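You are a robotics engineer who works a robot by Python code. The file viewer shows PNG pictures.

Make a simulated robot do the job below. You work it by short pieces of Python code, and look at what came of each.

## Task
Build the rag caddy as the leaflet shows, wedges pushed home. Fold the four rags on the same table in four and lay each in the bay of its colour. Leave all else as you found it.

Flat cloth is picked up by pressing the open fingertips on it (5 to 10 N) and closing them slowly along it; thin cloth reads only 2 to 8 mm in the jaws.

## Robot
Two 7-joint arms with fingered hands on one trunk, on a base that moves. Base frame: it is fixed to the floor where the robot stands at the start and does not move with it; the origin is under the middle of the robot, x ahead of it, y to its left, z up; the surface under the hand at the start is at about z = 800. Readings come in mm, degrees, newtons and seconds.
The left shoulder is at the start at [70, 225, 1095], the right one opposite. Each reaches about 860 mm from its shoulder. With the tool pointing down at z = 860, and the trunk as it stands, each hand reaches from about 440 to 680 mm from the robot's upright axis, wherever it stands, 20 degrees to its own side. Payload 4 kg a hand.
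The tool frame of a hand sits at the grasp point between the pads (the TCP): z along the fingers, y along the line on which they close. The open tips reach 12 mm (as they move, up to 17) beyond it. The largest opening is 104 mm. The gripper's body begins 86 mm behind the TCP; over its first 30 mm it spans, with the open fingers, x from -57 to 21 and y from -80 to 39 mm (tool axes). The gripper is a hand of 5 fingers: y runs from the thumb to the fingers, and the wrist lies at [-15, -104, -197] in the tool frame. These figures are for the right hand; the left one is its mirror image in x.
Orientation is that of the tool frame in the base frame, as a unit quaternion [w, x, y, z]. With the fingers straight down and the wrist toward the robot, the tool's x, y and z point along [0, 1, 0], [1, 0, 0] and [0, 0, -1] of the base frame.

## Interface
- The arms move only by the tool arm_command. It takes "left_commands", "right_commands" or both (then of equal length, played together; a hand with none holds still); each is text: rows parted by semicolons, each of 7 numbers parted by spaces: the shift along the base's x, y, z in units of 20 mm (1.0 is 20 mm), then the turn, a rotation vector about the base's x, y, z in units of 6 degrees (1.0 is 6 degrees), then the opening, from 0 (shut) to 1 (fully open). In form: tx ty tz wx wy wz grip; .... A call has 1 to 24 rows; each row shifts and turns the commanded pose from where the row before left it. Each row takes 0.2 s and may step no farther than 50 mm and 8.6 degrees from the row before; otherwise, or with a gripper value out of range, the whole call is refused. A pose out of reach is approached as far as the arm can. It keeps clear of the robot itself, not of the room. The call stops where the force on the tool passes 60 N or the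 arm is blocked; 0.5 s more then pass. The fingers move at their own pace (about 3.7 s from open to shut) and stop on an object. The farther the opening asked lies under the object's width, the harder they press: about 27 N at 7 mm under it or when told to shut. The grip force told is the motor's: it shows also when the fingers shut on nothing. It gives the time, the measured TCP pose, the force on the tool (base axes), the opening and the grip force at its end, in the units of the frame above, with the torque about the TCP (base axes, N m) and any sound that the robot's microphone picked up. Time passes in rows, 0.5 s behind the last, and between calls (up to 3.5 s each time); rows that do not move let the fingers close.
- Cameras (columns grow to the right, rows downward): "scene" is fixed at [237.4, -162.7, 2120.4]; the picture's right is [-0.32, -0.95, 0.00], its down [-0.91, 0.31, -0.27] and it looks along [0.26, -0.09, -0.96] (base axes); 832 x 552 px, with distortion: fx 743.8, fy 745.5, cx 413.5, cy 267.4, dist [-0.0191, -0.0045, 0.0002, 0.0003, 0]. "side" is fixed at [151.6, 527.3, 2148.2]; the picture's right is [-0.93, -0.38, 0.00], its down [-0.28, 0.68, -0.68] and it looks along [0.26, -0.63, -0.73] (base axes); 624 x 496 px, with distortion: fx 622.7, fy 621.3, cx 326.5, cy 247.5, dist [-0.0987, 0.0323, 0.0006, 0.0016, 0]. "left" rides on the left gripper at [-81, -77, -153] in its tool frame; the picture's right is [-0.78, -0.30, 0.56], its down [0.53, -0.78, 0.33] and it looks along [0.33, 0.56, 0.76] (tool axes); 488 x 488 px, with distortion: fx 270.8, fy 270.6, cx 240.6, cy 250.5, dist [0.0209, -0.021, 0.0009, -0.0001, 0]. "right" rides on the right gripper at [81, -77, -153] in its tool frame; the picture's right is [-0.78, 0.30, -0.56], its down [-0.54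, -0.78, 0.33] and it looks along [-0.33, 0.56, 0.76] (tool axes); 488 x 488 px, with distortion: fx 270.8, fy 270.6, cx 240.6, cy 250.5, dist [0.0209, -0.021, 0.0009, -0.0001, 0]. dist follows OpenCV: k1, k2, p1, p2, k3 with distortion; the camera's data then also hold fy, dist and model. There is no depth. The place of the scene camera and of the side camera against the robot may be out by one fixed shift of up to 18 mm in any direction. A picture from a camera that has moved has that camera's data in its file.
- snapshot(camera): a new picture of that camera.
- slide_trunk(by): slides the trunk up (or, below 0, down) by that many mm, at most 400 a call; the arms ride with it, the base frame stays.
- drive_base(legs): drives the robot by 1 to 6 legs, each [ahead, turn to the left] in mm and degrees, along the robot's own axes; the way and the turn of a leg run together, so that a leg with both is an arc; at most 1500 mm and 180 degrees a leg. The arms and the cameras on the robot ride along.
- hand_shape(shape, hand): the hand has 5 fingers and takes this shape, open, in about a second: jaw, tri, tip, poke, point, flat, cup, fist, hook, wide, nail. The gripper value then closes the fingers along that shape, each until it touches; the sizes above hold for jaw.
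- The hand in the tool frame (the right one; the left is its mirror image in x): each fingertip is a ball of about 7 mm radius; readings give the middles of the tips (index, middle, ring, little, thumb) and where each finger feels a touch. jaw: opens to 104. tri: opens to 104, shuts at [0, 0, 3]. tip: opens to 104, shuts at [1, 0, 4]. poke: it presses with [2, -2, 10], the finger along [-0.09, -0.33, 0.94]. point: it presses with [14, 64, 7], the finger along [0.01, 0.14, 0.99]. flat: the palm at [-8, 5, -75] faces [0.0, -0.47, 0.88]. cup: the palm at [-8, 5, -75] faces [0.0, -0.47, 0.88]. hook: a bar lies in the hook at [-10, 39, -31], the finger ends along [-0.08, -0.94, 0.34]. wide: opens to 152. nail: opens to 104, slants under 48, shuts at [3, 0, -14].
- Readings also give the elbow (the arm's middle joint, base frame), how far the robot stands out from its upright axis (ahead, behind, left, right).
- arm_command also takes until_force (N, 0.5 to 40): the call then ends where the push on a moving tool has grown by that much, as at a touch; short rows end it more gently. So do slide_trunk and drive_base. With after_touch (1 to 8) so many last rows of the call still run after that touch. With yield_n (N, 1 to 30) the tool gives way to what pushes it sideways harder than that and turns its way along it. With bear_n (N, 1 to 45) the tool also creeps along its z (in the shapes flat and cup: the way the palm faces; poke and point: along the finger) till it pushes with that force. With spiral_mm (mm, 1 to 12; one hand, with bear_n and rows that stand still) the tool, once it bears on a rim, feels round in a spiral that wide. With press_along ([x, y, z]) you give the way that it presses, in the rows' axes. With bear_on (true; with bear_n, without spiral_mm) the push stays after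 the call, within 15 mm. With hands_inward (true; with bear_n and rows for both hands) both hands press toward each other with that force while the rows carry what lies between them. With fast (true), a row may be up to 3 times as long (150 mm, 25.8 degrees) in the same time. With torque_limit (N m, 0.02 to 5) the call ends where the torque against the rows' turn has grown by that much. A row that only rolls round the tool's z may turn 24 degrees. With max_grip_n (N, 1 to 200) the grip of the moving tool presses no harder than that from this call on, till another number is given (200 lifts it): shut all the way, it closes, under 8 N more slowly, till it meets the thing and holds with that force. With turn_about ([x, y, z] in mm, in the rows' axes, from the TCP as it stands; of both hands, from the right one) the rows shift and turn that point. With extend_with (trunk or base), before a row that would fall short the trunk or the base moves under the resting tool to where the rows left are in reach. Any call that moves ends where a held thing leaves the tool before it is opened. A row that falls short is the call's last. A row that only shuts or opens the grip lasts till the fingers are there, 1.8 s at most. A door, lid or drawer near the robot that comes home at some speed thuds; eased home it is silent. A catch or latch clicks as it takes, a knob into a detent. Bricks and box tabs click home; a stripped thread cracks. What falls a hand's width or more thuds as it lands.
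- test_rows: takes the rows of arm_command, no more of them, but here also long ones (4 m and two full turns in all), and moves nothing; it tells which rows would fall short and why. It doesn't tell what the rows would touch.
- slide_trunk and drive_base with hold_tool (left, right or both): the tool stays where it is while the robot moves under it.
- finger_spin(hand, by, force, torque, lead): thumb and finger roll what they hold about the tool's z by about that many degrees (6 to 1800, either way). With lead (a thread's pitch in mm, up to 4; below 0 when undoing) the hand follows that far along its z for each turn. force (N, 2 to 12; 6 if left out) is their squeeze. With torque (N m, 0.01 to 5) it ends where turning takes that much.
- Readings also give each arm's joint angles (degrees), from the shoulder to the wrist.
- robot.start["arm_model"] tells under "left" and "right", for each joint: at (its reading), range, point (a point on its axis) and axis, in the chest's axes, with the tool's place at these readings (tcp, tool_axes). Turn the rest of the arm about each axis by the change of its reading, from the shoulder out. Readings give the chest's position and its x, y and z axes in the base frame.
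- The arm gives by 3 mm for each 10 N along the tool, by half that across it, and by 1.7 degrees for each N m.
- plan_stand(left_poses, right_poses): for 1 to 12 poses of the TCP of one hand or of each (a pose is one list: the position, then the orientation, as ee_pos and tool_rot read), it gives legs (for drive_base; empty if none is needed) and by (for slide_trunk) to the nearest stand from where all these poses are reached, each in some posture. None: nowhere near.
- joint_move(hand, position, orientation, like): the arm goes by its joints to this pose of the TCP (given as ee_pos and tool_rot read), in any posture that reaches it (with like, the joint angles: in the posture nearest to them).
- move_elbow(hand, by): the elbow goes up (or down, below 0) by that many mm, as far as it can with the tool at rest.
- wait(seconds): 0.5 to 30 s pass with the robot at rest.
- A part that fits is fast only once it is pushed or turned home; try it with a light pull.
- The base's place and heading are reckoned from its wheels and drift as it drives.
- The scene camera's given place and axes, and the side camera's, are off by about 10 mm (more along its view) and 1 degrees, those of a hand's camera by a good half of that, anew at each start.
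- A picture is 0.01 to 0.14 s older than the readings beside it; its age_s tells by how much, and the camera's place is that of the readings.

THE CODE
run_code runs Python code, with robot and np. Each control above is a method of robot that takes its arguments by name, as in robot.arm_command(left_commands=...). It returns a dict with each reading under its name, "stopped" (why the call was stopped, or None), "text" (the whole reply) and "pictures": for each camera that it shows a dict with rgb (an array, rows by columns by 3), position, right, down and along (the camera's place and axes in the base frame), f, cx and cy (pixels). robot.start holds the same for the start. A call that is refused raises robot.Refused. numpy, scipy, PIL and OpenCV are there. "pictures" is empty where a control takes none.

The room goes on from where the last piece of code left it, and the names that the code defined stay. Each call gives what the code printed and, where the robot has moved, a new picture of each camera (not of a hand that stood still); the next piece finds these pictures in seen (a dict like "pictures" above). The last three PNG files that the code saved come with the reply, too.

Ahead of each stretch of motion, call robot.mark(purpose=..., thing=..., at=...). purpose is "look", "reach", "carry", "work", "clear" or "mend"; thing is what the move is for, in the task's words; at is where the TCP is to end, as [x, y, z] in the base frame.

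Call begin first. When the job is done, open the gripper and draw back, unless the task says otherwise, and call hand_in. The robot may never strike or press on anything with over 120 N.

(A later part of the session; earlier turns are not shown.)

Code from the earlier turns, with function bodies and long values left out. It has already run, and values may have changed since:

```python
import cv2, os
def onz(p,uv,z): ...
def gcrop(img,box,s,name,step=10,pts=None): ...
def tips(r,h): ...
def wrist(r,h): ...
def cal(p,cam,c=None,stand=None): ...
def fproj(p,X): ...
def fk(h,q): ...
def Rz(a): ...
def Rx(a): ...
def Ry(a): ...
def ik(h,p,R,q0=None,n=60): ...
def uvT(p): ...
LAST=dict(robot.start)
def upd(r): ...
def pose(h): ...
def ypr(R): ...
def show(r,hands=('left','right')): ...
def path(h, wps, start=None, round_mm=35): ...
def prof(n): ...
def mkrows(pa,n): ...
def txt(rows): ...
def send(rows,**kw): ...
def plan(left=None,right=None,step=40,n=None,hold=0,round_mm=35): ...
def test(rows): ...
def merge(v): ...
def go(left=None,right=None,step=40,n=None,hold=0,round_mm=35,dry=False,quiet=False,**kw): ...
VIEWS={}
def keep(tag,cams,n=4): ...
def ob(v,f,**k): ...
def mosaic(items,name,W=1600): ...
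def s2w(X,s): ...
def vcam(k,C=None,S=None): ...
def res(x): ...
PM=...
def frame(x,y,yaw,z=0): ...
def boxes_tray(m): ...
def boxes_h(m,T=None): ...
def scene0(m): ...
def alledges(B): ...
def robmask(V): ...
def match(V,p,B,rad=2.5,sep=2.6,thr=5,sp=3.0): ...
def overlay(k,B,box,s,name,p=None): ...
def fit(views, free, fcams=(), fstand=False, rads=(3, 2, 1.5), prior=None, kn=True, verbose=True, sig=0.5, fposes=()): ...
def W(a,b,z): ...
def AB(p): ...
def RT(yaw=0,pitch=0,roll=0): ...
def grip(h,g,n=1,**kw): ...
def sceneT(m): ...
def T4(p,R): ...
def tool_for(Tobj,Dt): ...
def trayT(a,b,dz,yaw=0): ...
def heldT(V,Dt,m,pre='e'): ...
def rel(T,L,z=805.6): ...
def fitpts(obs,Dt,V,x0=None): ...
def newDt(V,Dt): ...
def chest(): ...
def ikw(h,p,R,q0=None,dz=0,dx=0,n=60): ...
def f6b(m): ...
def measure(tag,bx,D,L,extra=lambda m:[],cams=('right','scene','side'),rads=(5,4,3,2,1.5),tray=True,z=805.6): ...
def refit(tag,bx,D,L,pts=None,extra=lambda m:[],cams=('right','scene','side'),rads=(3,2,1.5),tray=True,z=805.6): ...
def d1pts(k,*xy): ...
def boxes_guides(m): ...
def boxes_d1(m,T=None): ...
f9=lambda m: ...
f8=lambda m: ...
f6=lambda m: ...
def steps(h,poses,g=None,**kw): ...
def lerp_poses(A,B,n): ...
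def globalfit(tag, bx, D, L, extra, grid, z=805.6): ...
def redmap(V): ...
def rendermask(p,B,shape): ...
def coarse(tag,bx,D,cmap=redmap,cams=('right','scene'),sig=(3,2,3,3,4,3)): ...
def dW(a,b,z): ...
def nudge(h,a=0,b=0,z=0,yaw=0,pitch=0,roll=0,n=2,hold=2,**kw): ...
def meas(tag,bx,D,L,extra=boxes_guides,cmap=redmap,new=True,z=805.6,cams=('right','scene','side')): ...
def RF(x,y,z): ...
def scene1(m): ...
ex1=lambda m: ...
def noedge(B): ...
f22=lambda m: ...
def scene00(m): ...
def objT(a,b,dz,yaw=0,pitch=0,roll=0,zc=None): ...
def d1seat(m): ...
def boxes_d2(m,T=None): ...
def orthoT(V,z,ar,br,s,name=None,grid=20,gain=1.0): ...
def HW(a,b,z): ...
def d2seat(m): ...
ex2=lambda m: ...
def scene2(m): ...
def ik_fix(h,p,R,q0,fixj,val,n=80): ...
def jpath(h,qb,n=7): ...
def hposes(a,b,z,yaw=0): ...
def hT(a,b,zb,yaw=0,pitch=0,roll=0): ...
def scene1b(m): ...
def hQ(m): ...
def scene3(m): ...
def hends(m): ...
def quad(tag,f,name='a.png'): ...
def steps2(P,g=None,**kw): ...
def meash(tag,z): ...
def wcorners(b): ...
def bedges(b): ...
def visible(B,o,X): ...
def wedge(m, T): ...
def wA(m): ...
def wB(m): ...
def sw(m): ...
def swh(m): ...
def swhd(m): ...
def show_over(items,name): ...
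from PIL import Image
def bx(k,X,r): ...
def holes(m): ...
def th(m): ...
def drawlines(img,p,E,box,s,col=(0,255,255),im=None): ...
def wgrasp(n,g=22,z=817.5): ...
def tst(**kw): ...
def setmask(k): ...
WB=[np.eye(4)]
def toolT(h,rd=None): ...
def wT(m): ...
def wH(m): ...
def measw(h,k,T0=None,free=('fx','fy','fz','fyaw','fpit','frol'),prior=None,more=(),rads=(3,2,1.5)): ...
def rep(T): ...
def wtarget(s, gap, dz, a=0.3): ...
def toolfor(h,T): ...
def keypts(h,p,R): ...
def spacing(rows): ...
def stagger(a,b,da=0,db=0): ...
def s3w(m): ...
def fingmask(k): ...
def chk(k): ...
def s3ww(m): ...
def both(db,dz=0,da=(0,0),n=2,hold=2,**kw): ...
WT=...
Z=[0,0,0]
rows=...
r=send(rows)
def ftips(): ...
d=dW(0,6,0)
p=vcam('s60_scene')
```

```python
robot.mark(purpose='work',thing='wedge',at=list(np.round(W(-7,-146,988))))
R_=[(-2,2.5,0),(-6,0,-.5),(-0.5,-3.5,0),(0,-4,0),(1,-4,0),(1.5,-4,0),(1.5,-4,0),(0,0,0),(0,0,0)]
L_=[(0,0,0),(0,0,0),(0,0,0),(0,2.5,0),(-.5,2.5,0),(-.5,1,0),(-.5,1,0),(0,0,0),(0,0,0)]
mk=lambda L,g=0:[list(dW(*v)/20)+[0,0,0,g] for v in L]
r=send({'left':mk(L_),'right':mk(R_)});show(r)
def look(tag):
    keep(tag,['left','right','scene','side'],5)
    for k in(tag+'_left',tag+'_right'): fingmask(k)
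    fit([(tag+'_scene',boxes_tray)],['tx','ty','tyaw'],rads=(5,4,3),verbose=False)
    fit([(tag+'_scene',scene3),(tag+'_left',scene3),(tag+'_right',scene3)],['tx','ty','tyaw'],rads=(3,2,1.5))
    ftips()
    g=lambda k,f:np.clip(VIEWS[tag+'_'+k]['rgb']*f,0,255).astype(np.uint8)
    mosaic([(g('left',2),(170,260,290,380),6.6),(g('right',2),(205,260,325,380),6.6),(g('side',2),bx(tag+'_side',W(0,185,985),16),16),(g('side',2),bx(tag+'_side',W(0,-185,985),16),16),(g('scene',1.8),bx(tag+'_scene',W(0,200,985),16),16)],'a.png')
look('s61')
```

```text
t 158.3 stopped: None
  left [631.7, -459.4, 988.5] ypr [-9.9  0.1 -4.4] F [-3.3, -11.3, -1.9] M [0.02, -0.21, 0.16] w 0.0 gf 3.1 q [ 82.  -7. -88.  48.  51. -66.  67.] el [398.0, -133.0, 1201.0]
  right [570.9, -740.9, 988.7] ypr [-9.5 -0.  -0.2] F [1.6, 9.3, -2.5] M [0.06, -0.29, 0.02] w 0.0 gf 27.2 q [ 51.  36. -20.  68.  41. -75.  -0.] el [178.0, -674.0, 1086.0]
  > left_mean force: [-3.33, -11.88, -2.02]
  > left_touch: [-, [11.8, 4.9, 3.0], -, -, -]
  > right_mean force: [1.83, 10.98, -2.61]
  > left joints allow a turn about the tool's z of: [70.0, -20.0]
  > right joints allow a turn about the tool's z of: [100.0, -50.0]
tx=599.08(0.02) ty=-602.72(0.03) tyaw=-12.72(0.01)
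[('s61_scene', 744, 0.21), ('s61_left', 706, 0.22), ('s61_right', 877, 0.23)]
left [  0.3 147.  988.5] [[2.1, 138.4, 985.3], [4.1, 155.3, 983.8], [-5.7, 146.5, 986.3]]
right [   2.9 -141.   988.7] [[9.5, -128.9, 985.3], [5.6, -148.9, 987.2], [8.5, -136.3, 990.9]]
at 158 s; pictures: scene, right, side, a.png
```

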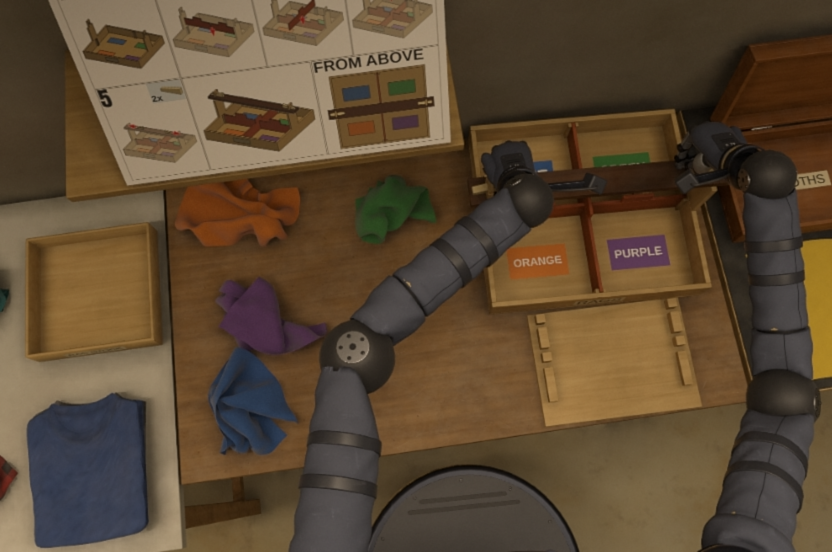

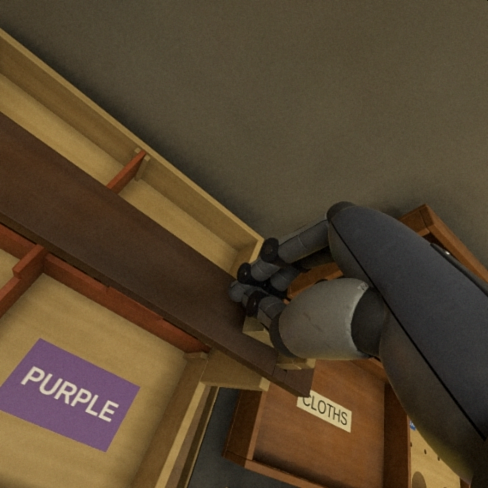

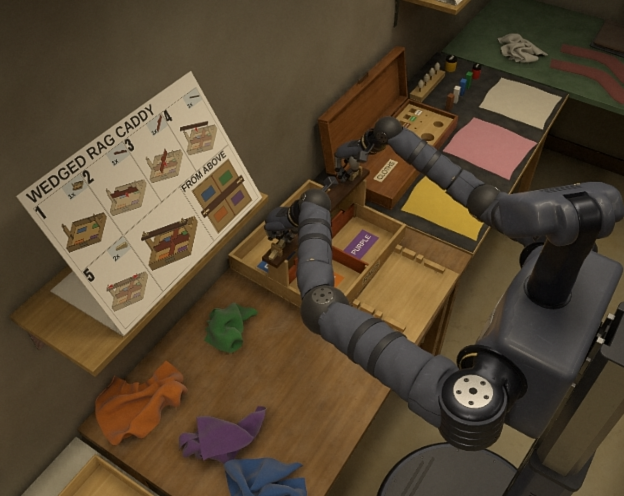

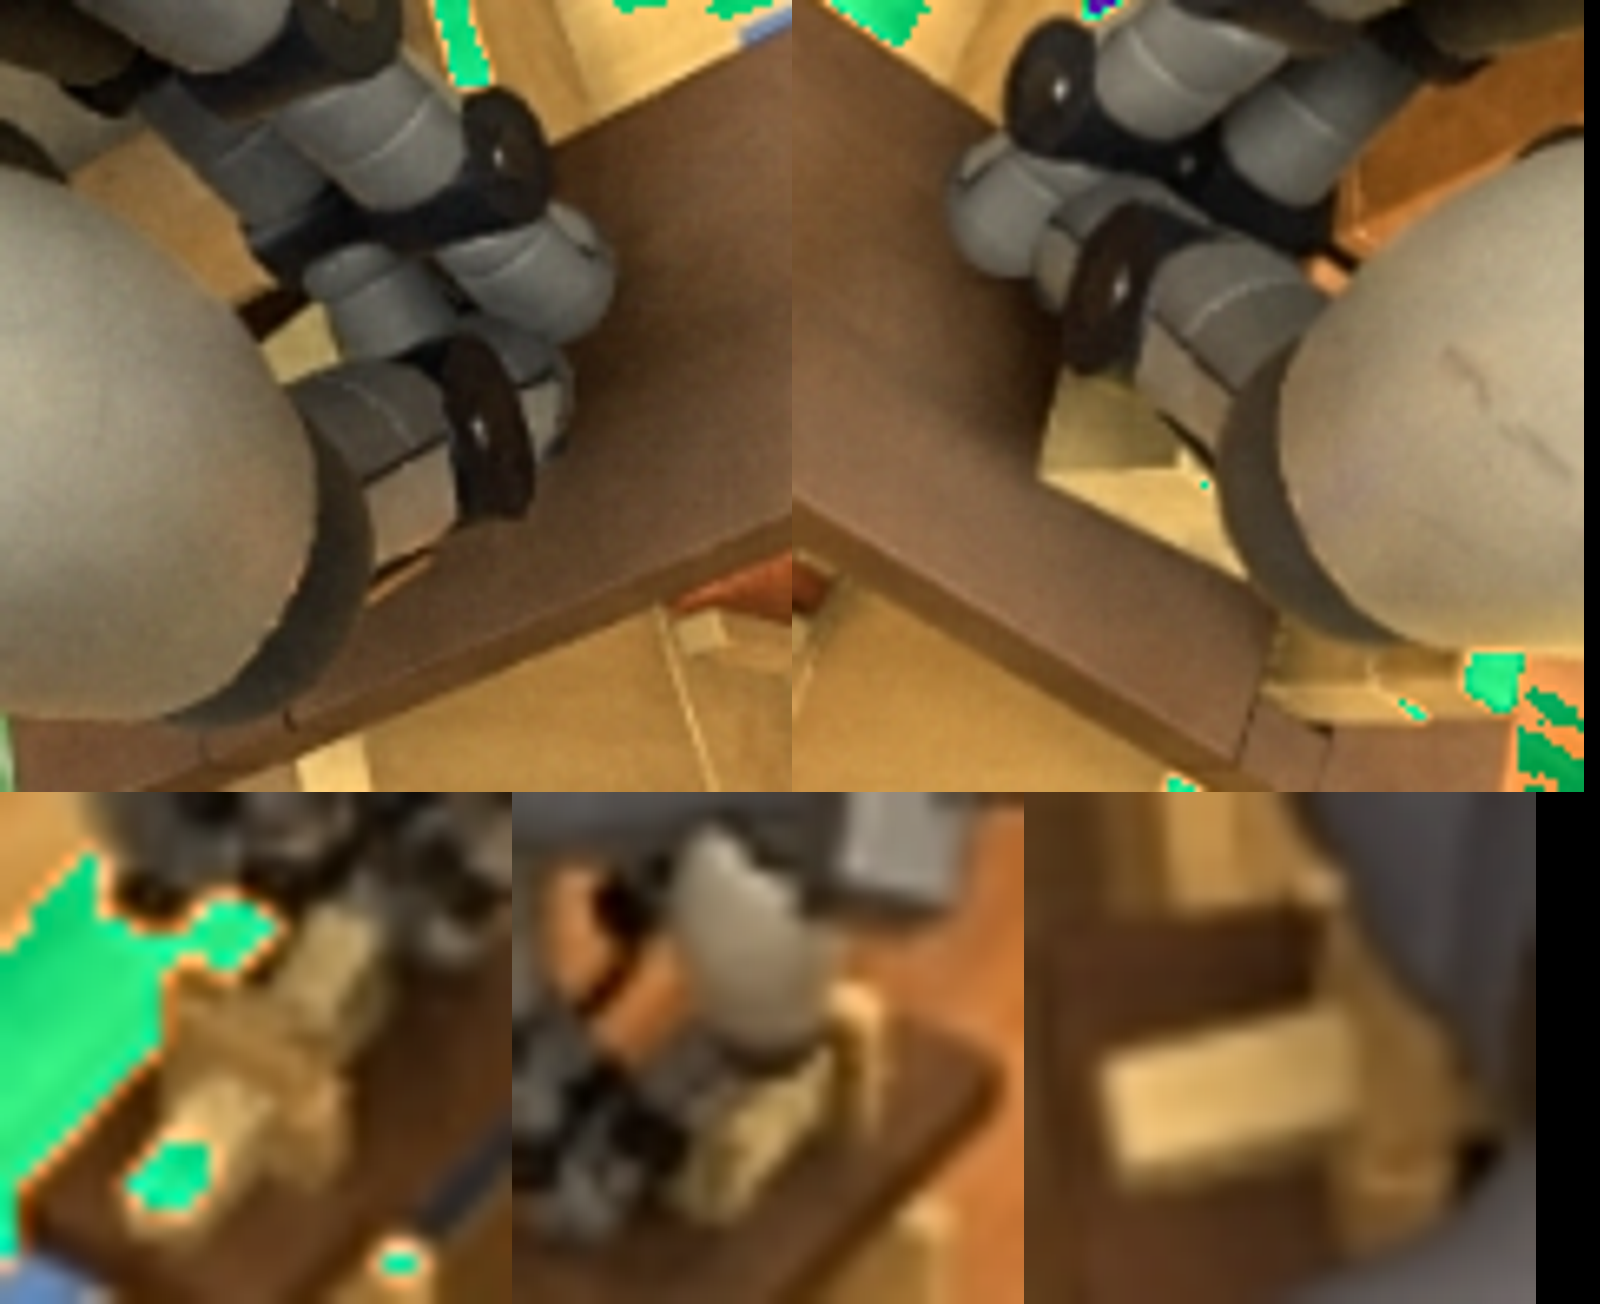

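```python
robot.mark(purpose='mend',thing='wedge',at=list(np.round(W(-2,-141,988))))
r=send({'left':mk([(0,-3,0),(-1,-3,0),(-3,-1,0),(-3,0,0)],.14),'right':mk([(0,2,0),(0,2,0),(0,0,0),(0,0,0)],.3)});show(r)
def look(tag):
    keep(tag,['left','right','scene','side'],5)
    for k in(tag+'_left',tag+'_right'): fingmask(k)
    fit([(tag+'_scene',boxes_tray)],['tx','ty','tyaw'],rads=(5,4,3),verbose=False)
    fit([(tag+'_scene',scene3),(tag+'_left',scene3),(tag+'_right',scene3)],['tx','ty','tyaw'],rads=(3,2,1.5))
    ftips()
    g=lambda k,f:np.clip(VIEWS[tag+'_'+k]['rgb']*float(f),0,255).astype(np.uint8)
    mosaic([(g('left',2),(170,260,290,380),6.6),(g('right',2),(205,260,325,380),6.6),(g('side',1.6),bx(tag+'_side',W(0,185,985),16),16),(g('side',1.6),bx(tag+'_side',W(0,-185,985),16),16),(g('scene',1.8),bx(tag+'_scene',W(0,200,985),16),16)],'a.png')
look('s62')
```

```text
t 160.2 stopped: None
  left [626.0, -458.6, 988.8] ypr [-9.5  0.1 -4. ] F [1.2, -1.7, -1.7] M [0.14, -0.03, -0.05] w 13.7 gf 0.1 q [ 82.  -6. -88.  50.  50. -67.  68.] el [399.0, -130.0, 1201.0]
  right [569.5, -741.4, 988.6] ypr [-9.8  0.2 -0.3] F [-0.8, -0.1, -0.3] M [0.08, 0.05, 0.05] w 29.5 gf 0.1 q [ 51.  36. -20.  68.  41. -75.  -0.] el [177.0, -675.0, 1086.0]
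  > left_touch: [-, [11.6, 8.8, 4.1], -, -, -]
  > right_touch: [-, -, -, -, [-1.7, -16.1, 3.1]]
  > left joints allow a turn about the tool's z of: [70.0, -20.0]
  > right joints allow a turn about the tool's z of: [100.0, -50.0]
tx=592.81(0.02) ty=-603.36(0.03) tyaw=-13.24(0.01)
[('s62_scene', 742, 0.22), ('s62_left', 665, 0.25), ('s62_right', 692, 0.27)]
left [ -0.9 148.5 988.8] [[12.8, 140.3, 985.9], [14.1, 158.1, 984.2], [-16.1, 146.6, 985.6]]
right [   8.9 -139.7  988.6] [[31.4, -129.2, 984.0], [32.2, -146.7, 985.5], [-13.5, -141.5, 986.0]]
at 160 s; pictures: scene, right, left, side, a.png
```

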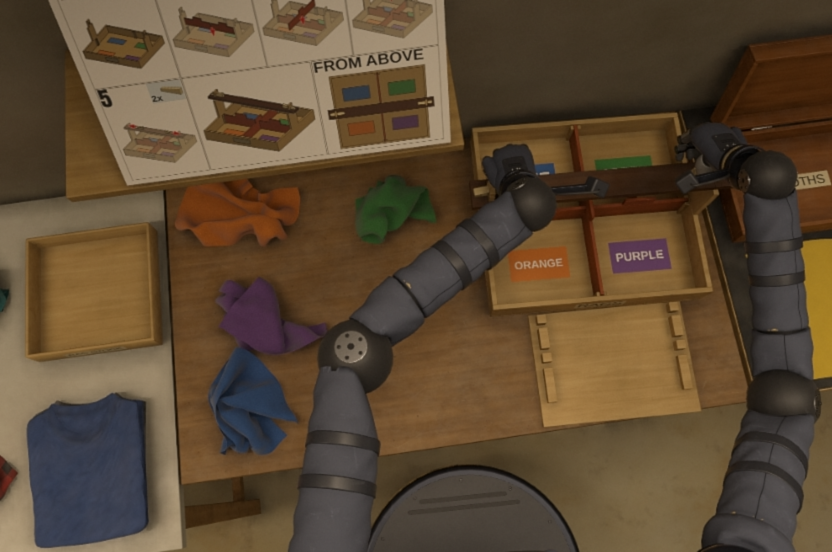

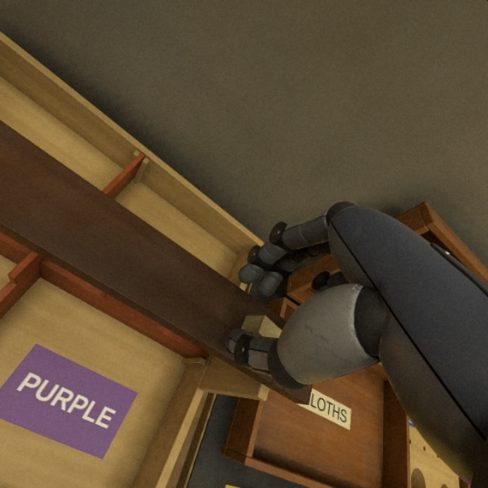

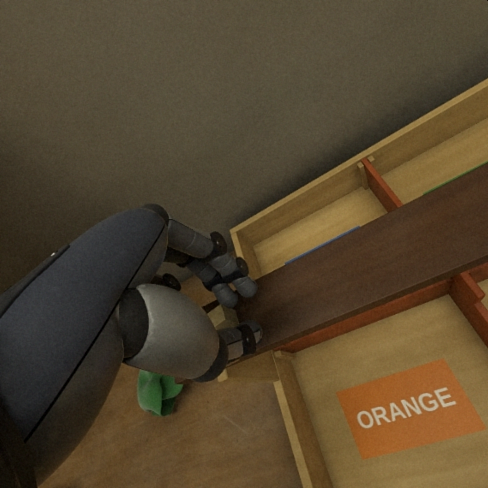

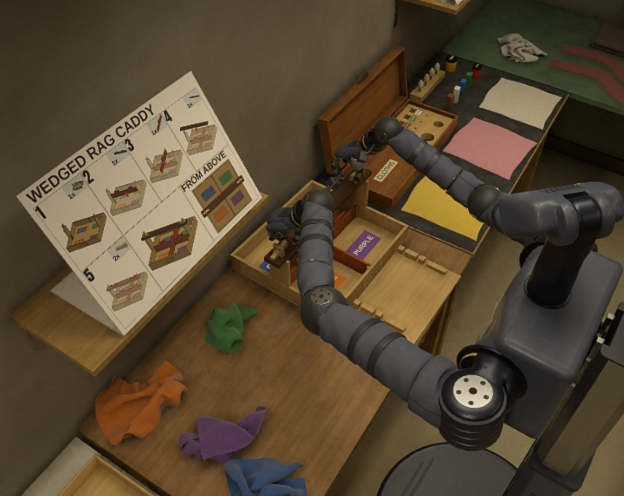

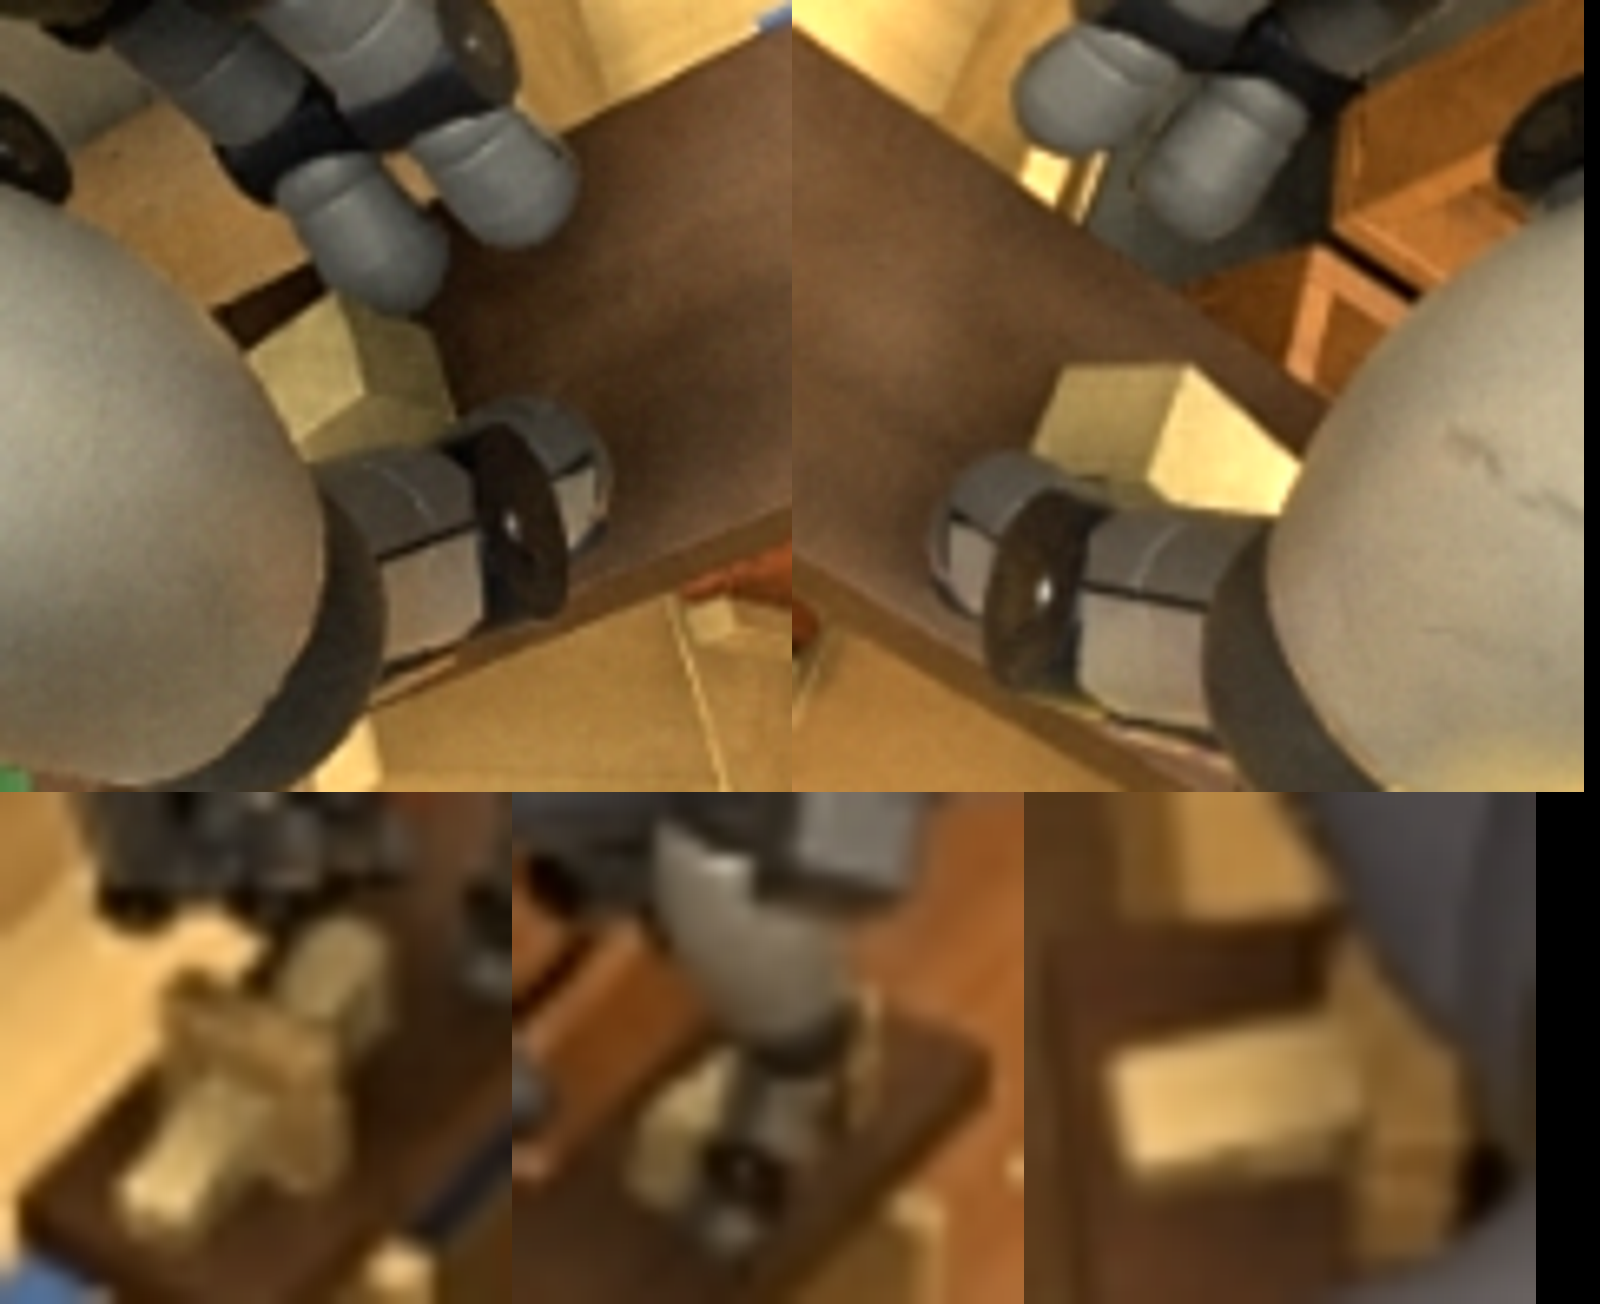

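```python
def polymask(k,P,inv=True):
    V=VIEWS[k];m=np.zeros(V['rgb'].shape[:2],np.uint8);cv2.fillPoly(m,[np.array(P,np.int32)],1);V['rm']=(m==0) if inv else (m>0)
def fitw(s,T0,views,prior=None,free=('fx','fy','fz','fyaw','fpit','frol'),rads=(3,2,1.5)):
    WB[0]=T0;PM.update(fx=0.,fy=0.,fz=0.,fyaw=0.,fpit=0.,frol=0.)
    for k,P in views: polymask(k,P)
    fit([(k,wH) for k,P in views],list(free),rads=rads,prior=prior or dict(fx=3,fy=3,fz=.7,fyaw=5,fpit=2,frol=2))
    T=wT(PM);rep(T);return T
def wfrom(s,butt,a,yaw=0,z=973.):
    R=Rz(PM['tyaw']+yaw+(0 if s>0 else 180));return T4(W(a,s*butt,z)+R@[0,30,0],R)
PR=[(238,310),(268,310),(283,328),(282,336),(258,334),(240,327)]
WT['right']=fitw(-1,wfrom(-1,148,-2,3),[('s62_right',PR)],rads=(4,3,2,1.5))
i1=overlay('s62_right',wH(PM),(205,280,325,380),6.6,None)
PL=[(206,314),(221,305),(234,309),(239,322),(216,326)]
u,v=fproj(vcam('s62_scene'),W(0,208,980)[None])[0]
WT['left']=fitw(1,wfrom(1,160,3,4),[('s62_left',PL),('s62_scene',[(u-12,v-9),(u+6,v-9),(u+6,v+9),(u-12,v+9)])],rads=(4,3,2,1.5))
i2=overlay('s62_left',wH(PM),(170,280,290,380),6.6,None)
Image.fromarray(np.hstack([np.array(i2),np.array(i1)])).save('a.png')
overlay('s62_scene',wH(PM)+scene3(PM),bx('s62_scene',W(0,200,985),20),16,'b.png');
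```

```text
fx=-2.37(0.58) fy=-3.18(0.50) fz=0.12(0.68) fyaw=-1.81(0.83) fpit=-4.73(0.61) frol=4.90(1.16)
[('s62_right', 31, 0.14)]
  wedge bottom: tip [   2.4 -204.6  970.6] butt [   1.1 -144.8  975.6] roll -4.9
fx=-0.14(0.53) fy=-0.53(0.46) fz=-0.27(0.69) fyaw=0.85(0.64) fpit=2.56(0.70) frol=-3.56(1.24)
[('s62_left', 18, 0.17), ('s62_scene', 3, 0.04)]
  wedge bottom: tip [ -1.7 219.2 974.1] butt [  3.3 159.5 971.4] roll 3.6
at 160 s; pictures: a.png, b.png
```

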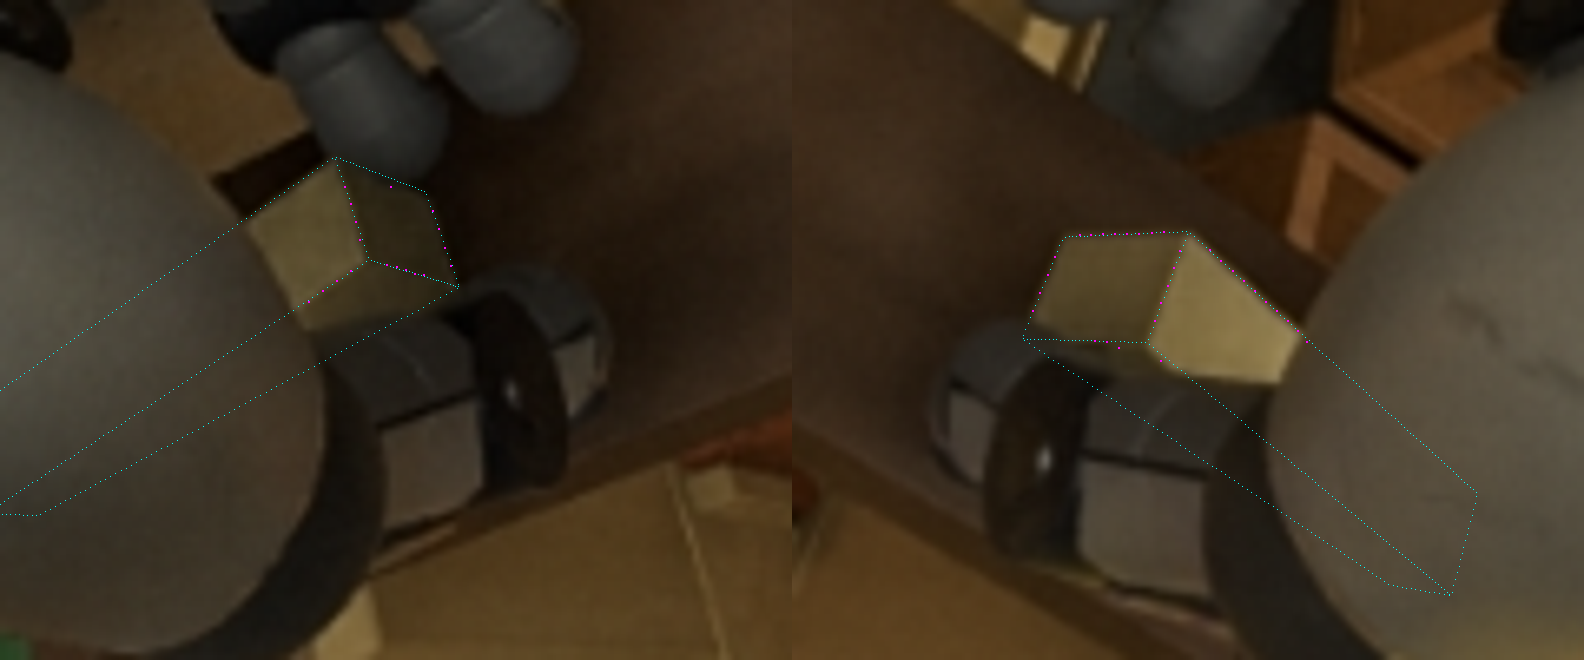

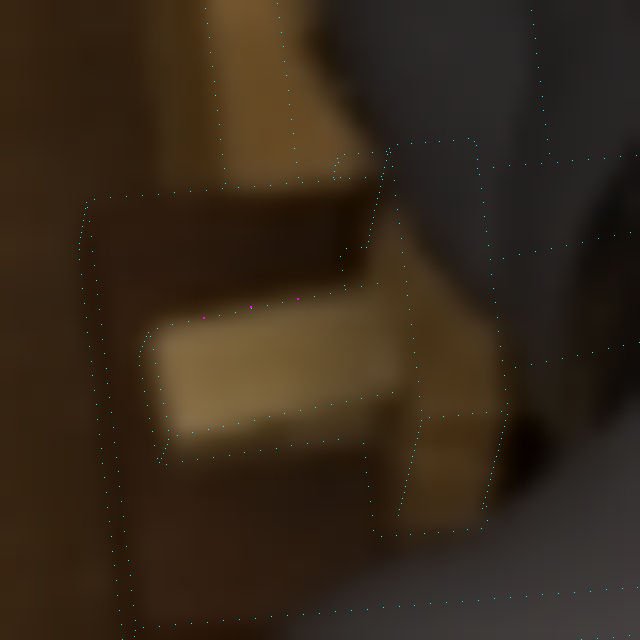

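```python
robot.mark(purpose='reach',thing='wedge',at=list(np.round(W(-13,-126,988))))
def mk2(L,g,yaw=0): return [list(dW(*v)/20)+[0,0,yaw/6*(i>0)/(len(L)-1),gg] for i,(v,gg) in enumerate(zip(L,g))]
r=send({'left':mk2([(1.5,-5,0),(0,-5,0),(-4,-1,0),(-5,0,0),(-4,0,0),(0,0,0)],[.14]*6,-3.4),
        'right':mk2([(-2,6,0),(-3,6,0),(-6,1.5,0),(-7,0,0),(-4,0,-.5),(0,0,0)],[.3,.14,.14,.14,.14,.14],-3.4)});show(r)
look('s63')
```

```text
t 162.5 stopped: None
  left [612.4, -466.5, 989.4] ypr [-12.8   0.1  -3.8] F [0.0, -0.4, -0.2] M [0.09, 0.18, -0.18] w 14.0 gf 0.1 q [ 82.  -6. -87.  53.  50. -67.  67.] el [400.0, -128.0, 1199.0]
  right [551.3, -723.0, 988.4] ypr [-13.1  -0.   -0.3] F [-0.1, 0.8, -0.2] M [-0.03, 0.0, -0.07] w 14.0 gf 0.1 q [ 46.  37. -19.  78.  38. -78.   8.] el [160.0, -677.0, 1072.0]
  > left joints allow a turn about the tool's z of: [70.0, -30.0]
  > right joints allow a turn about the tool's z of: [110.0, -70.0]
tx=592.56(0.02) ty=-603.17(0.03) tyaw=-13.02(0.01)
[('s63_scene', 679, 0.22), ('s63_left', 844, 0.24), ('s63_right', 755, 0.25)]
left [-11.5 137.6 989.4] [[1.7, 128.6, 986.5], [2.8, 146.8, 985.9], [-26.8, 136.6, 986.2]]
right [ -13.2 -126.   988.4] [[1.6, -116.4, 985.2], [1.0, -134.3, 984.2], [-28.4, -125.8, 985.5]]
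at 163 s; pictures: scene, right, left, side, a.png
```

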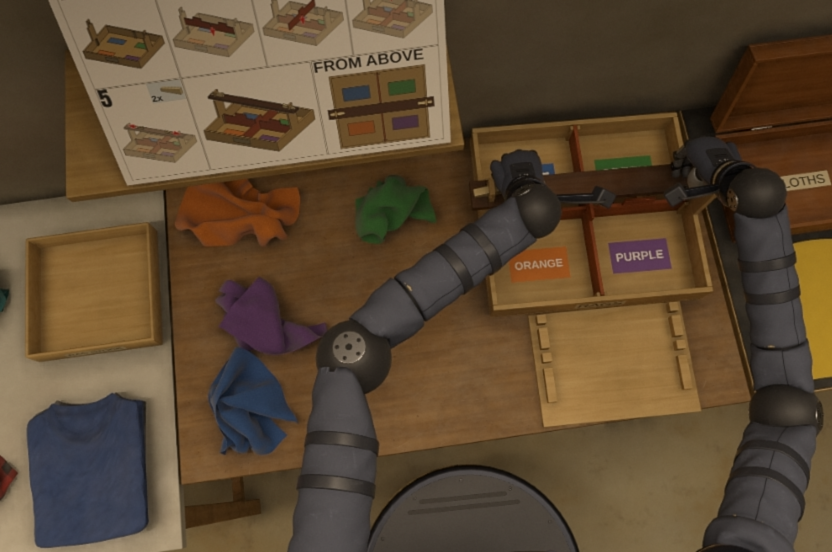

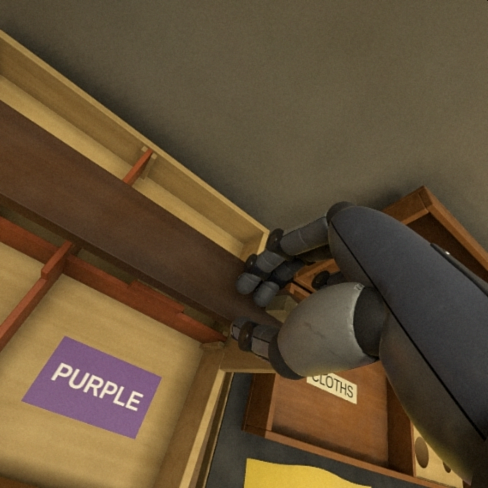

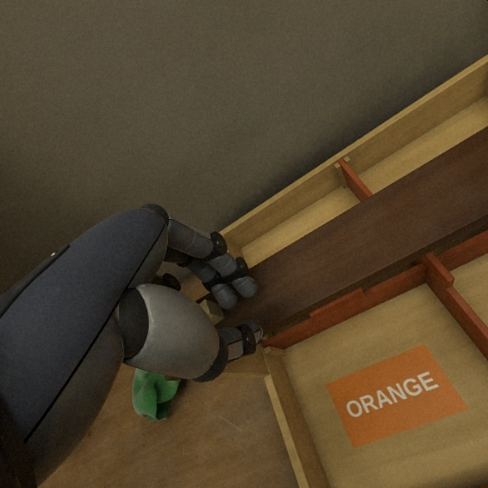

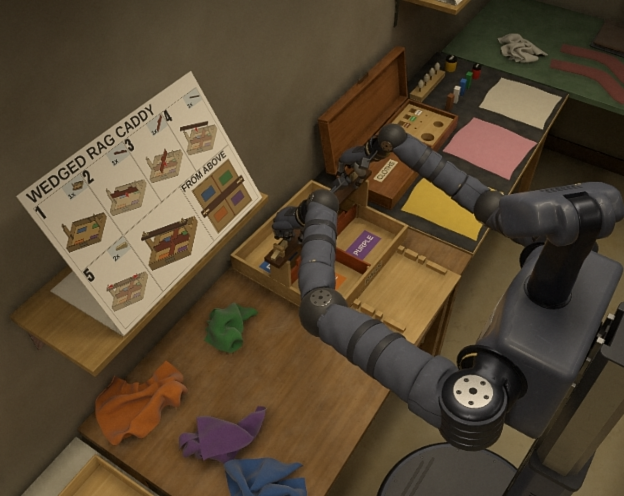

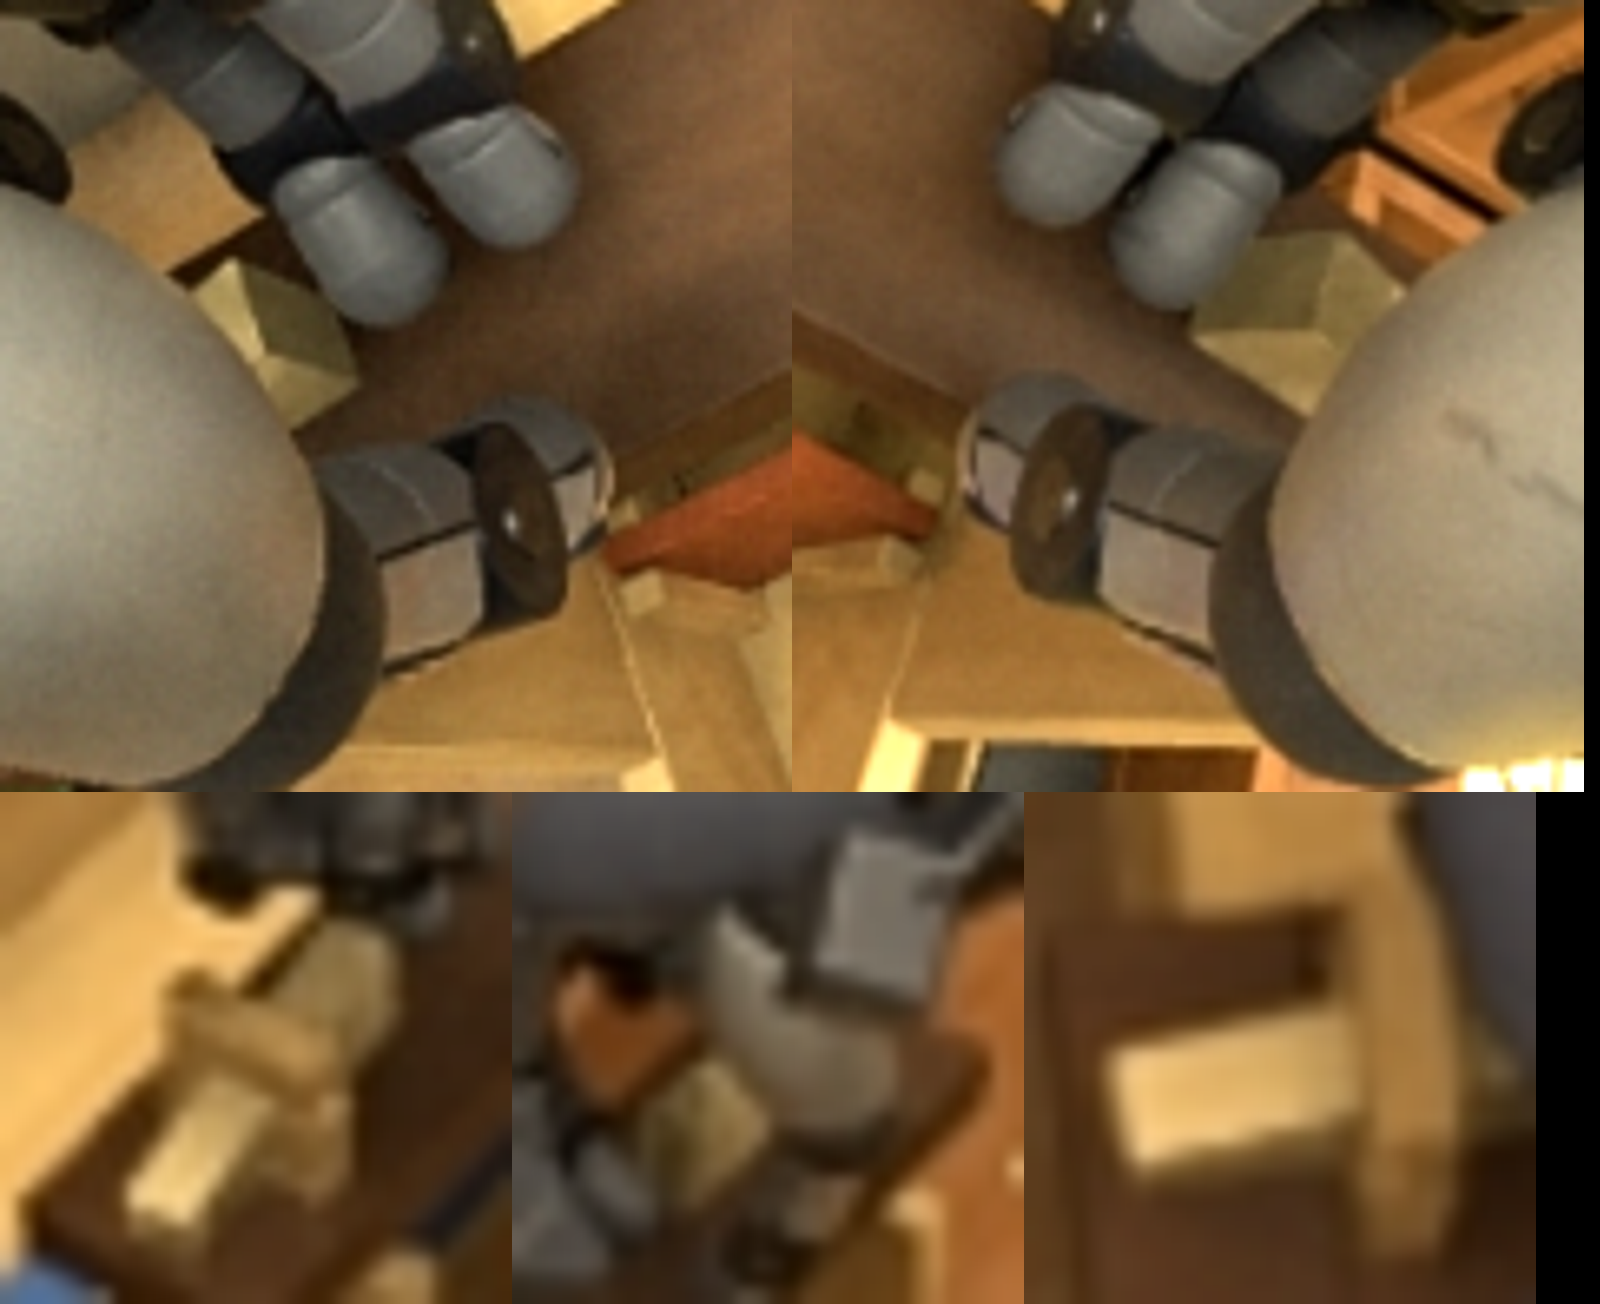

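```python
robot.mark(purpose='work',thing='wedge',at=list(np.round(W(-15,-146,988))))
L_=[(-2.5,2,-1),(-.3,3,0),(0,3,0),(0,3,0),(0,1,0),(0,0,0),(0,0,0),(0,0,0),(0,0,0)]
R_=[(-3,-1.5,0),(-.3,-3,0),(0,-3,0),(0,-3,0),(0,-4,0),(0,-4,0),(0,-4,0),(0,0,0),(0,0,0)]
r=send({'left':mk(L_,.14),'right':mk(R_,.14)});show(r)
look('s64')
```

```text
t 164.8 stopped: None
  left [608.1, -461.9, 988.8] ypr [-13.7   0.   -4.5] F [-4.5, -16.8, 0.0] M [0.28, -0.15, -0.2] w 14.0 gf 0.1 q [ 82.  -4. -87.  57.  50. -67.  68.] el [404.0, -117.0, 1197.0]
  right [545.1, -736.8, 987.1] ypr [-12.2   0.    0.3] F [1.2, 12.9, -2.2] M [0.53, -0.21, 0.48] w 15.1 gf 0.1 q [ 46.  38. -18.  76.  41. -77.   5.] el [153.0, -683.0, 1073.0]
  > left_mean force: [-4.14, -15.85, 0.34]
  > left_touch: [-, [13.2, 17.3, 2.9], -, -, -]
  > right_mean force: [1.47, 12.94, -1.8]
  > right_touch: [-, [-12.4, 15.4, 3.0], -, -, -]
  > left joints allow a turn about the tool's z of: [80.0, -30.0]
  > right joints allow a turn about the tool's z of: [110.0, -70.0]
tx=592.88(0.02) ty=-601.04(0.05) tyaw=-12.78(0.01)
[('s64_scene', 545, 0.26), ('s64_left', 657, 0.25), ('s64_right', 584, 0.28)]
left [-15.9 139.1 988.8] [[-3.0, 129.7, 986.0], [-1.3, 147.5, 983.9], [-31.3, 138.4, 985.6]]
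right [ -16.6 -143.   987.1] [[-1.9, -133.1, 983.9], [-1.7, -152.5, 982.2], [-31.8, -142.9, 984.2]]
at 165 s; pictures: scene, right, left, side, a.png
```

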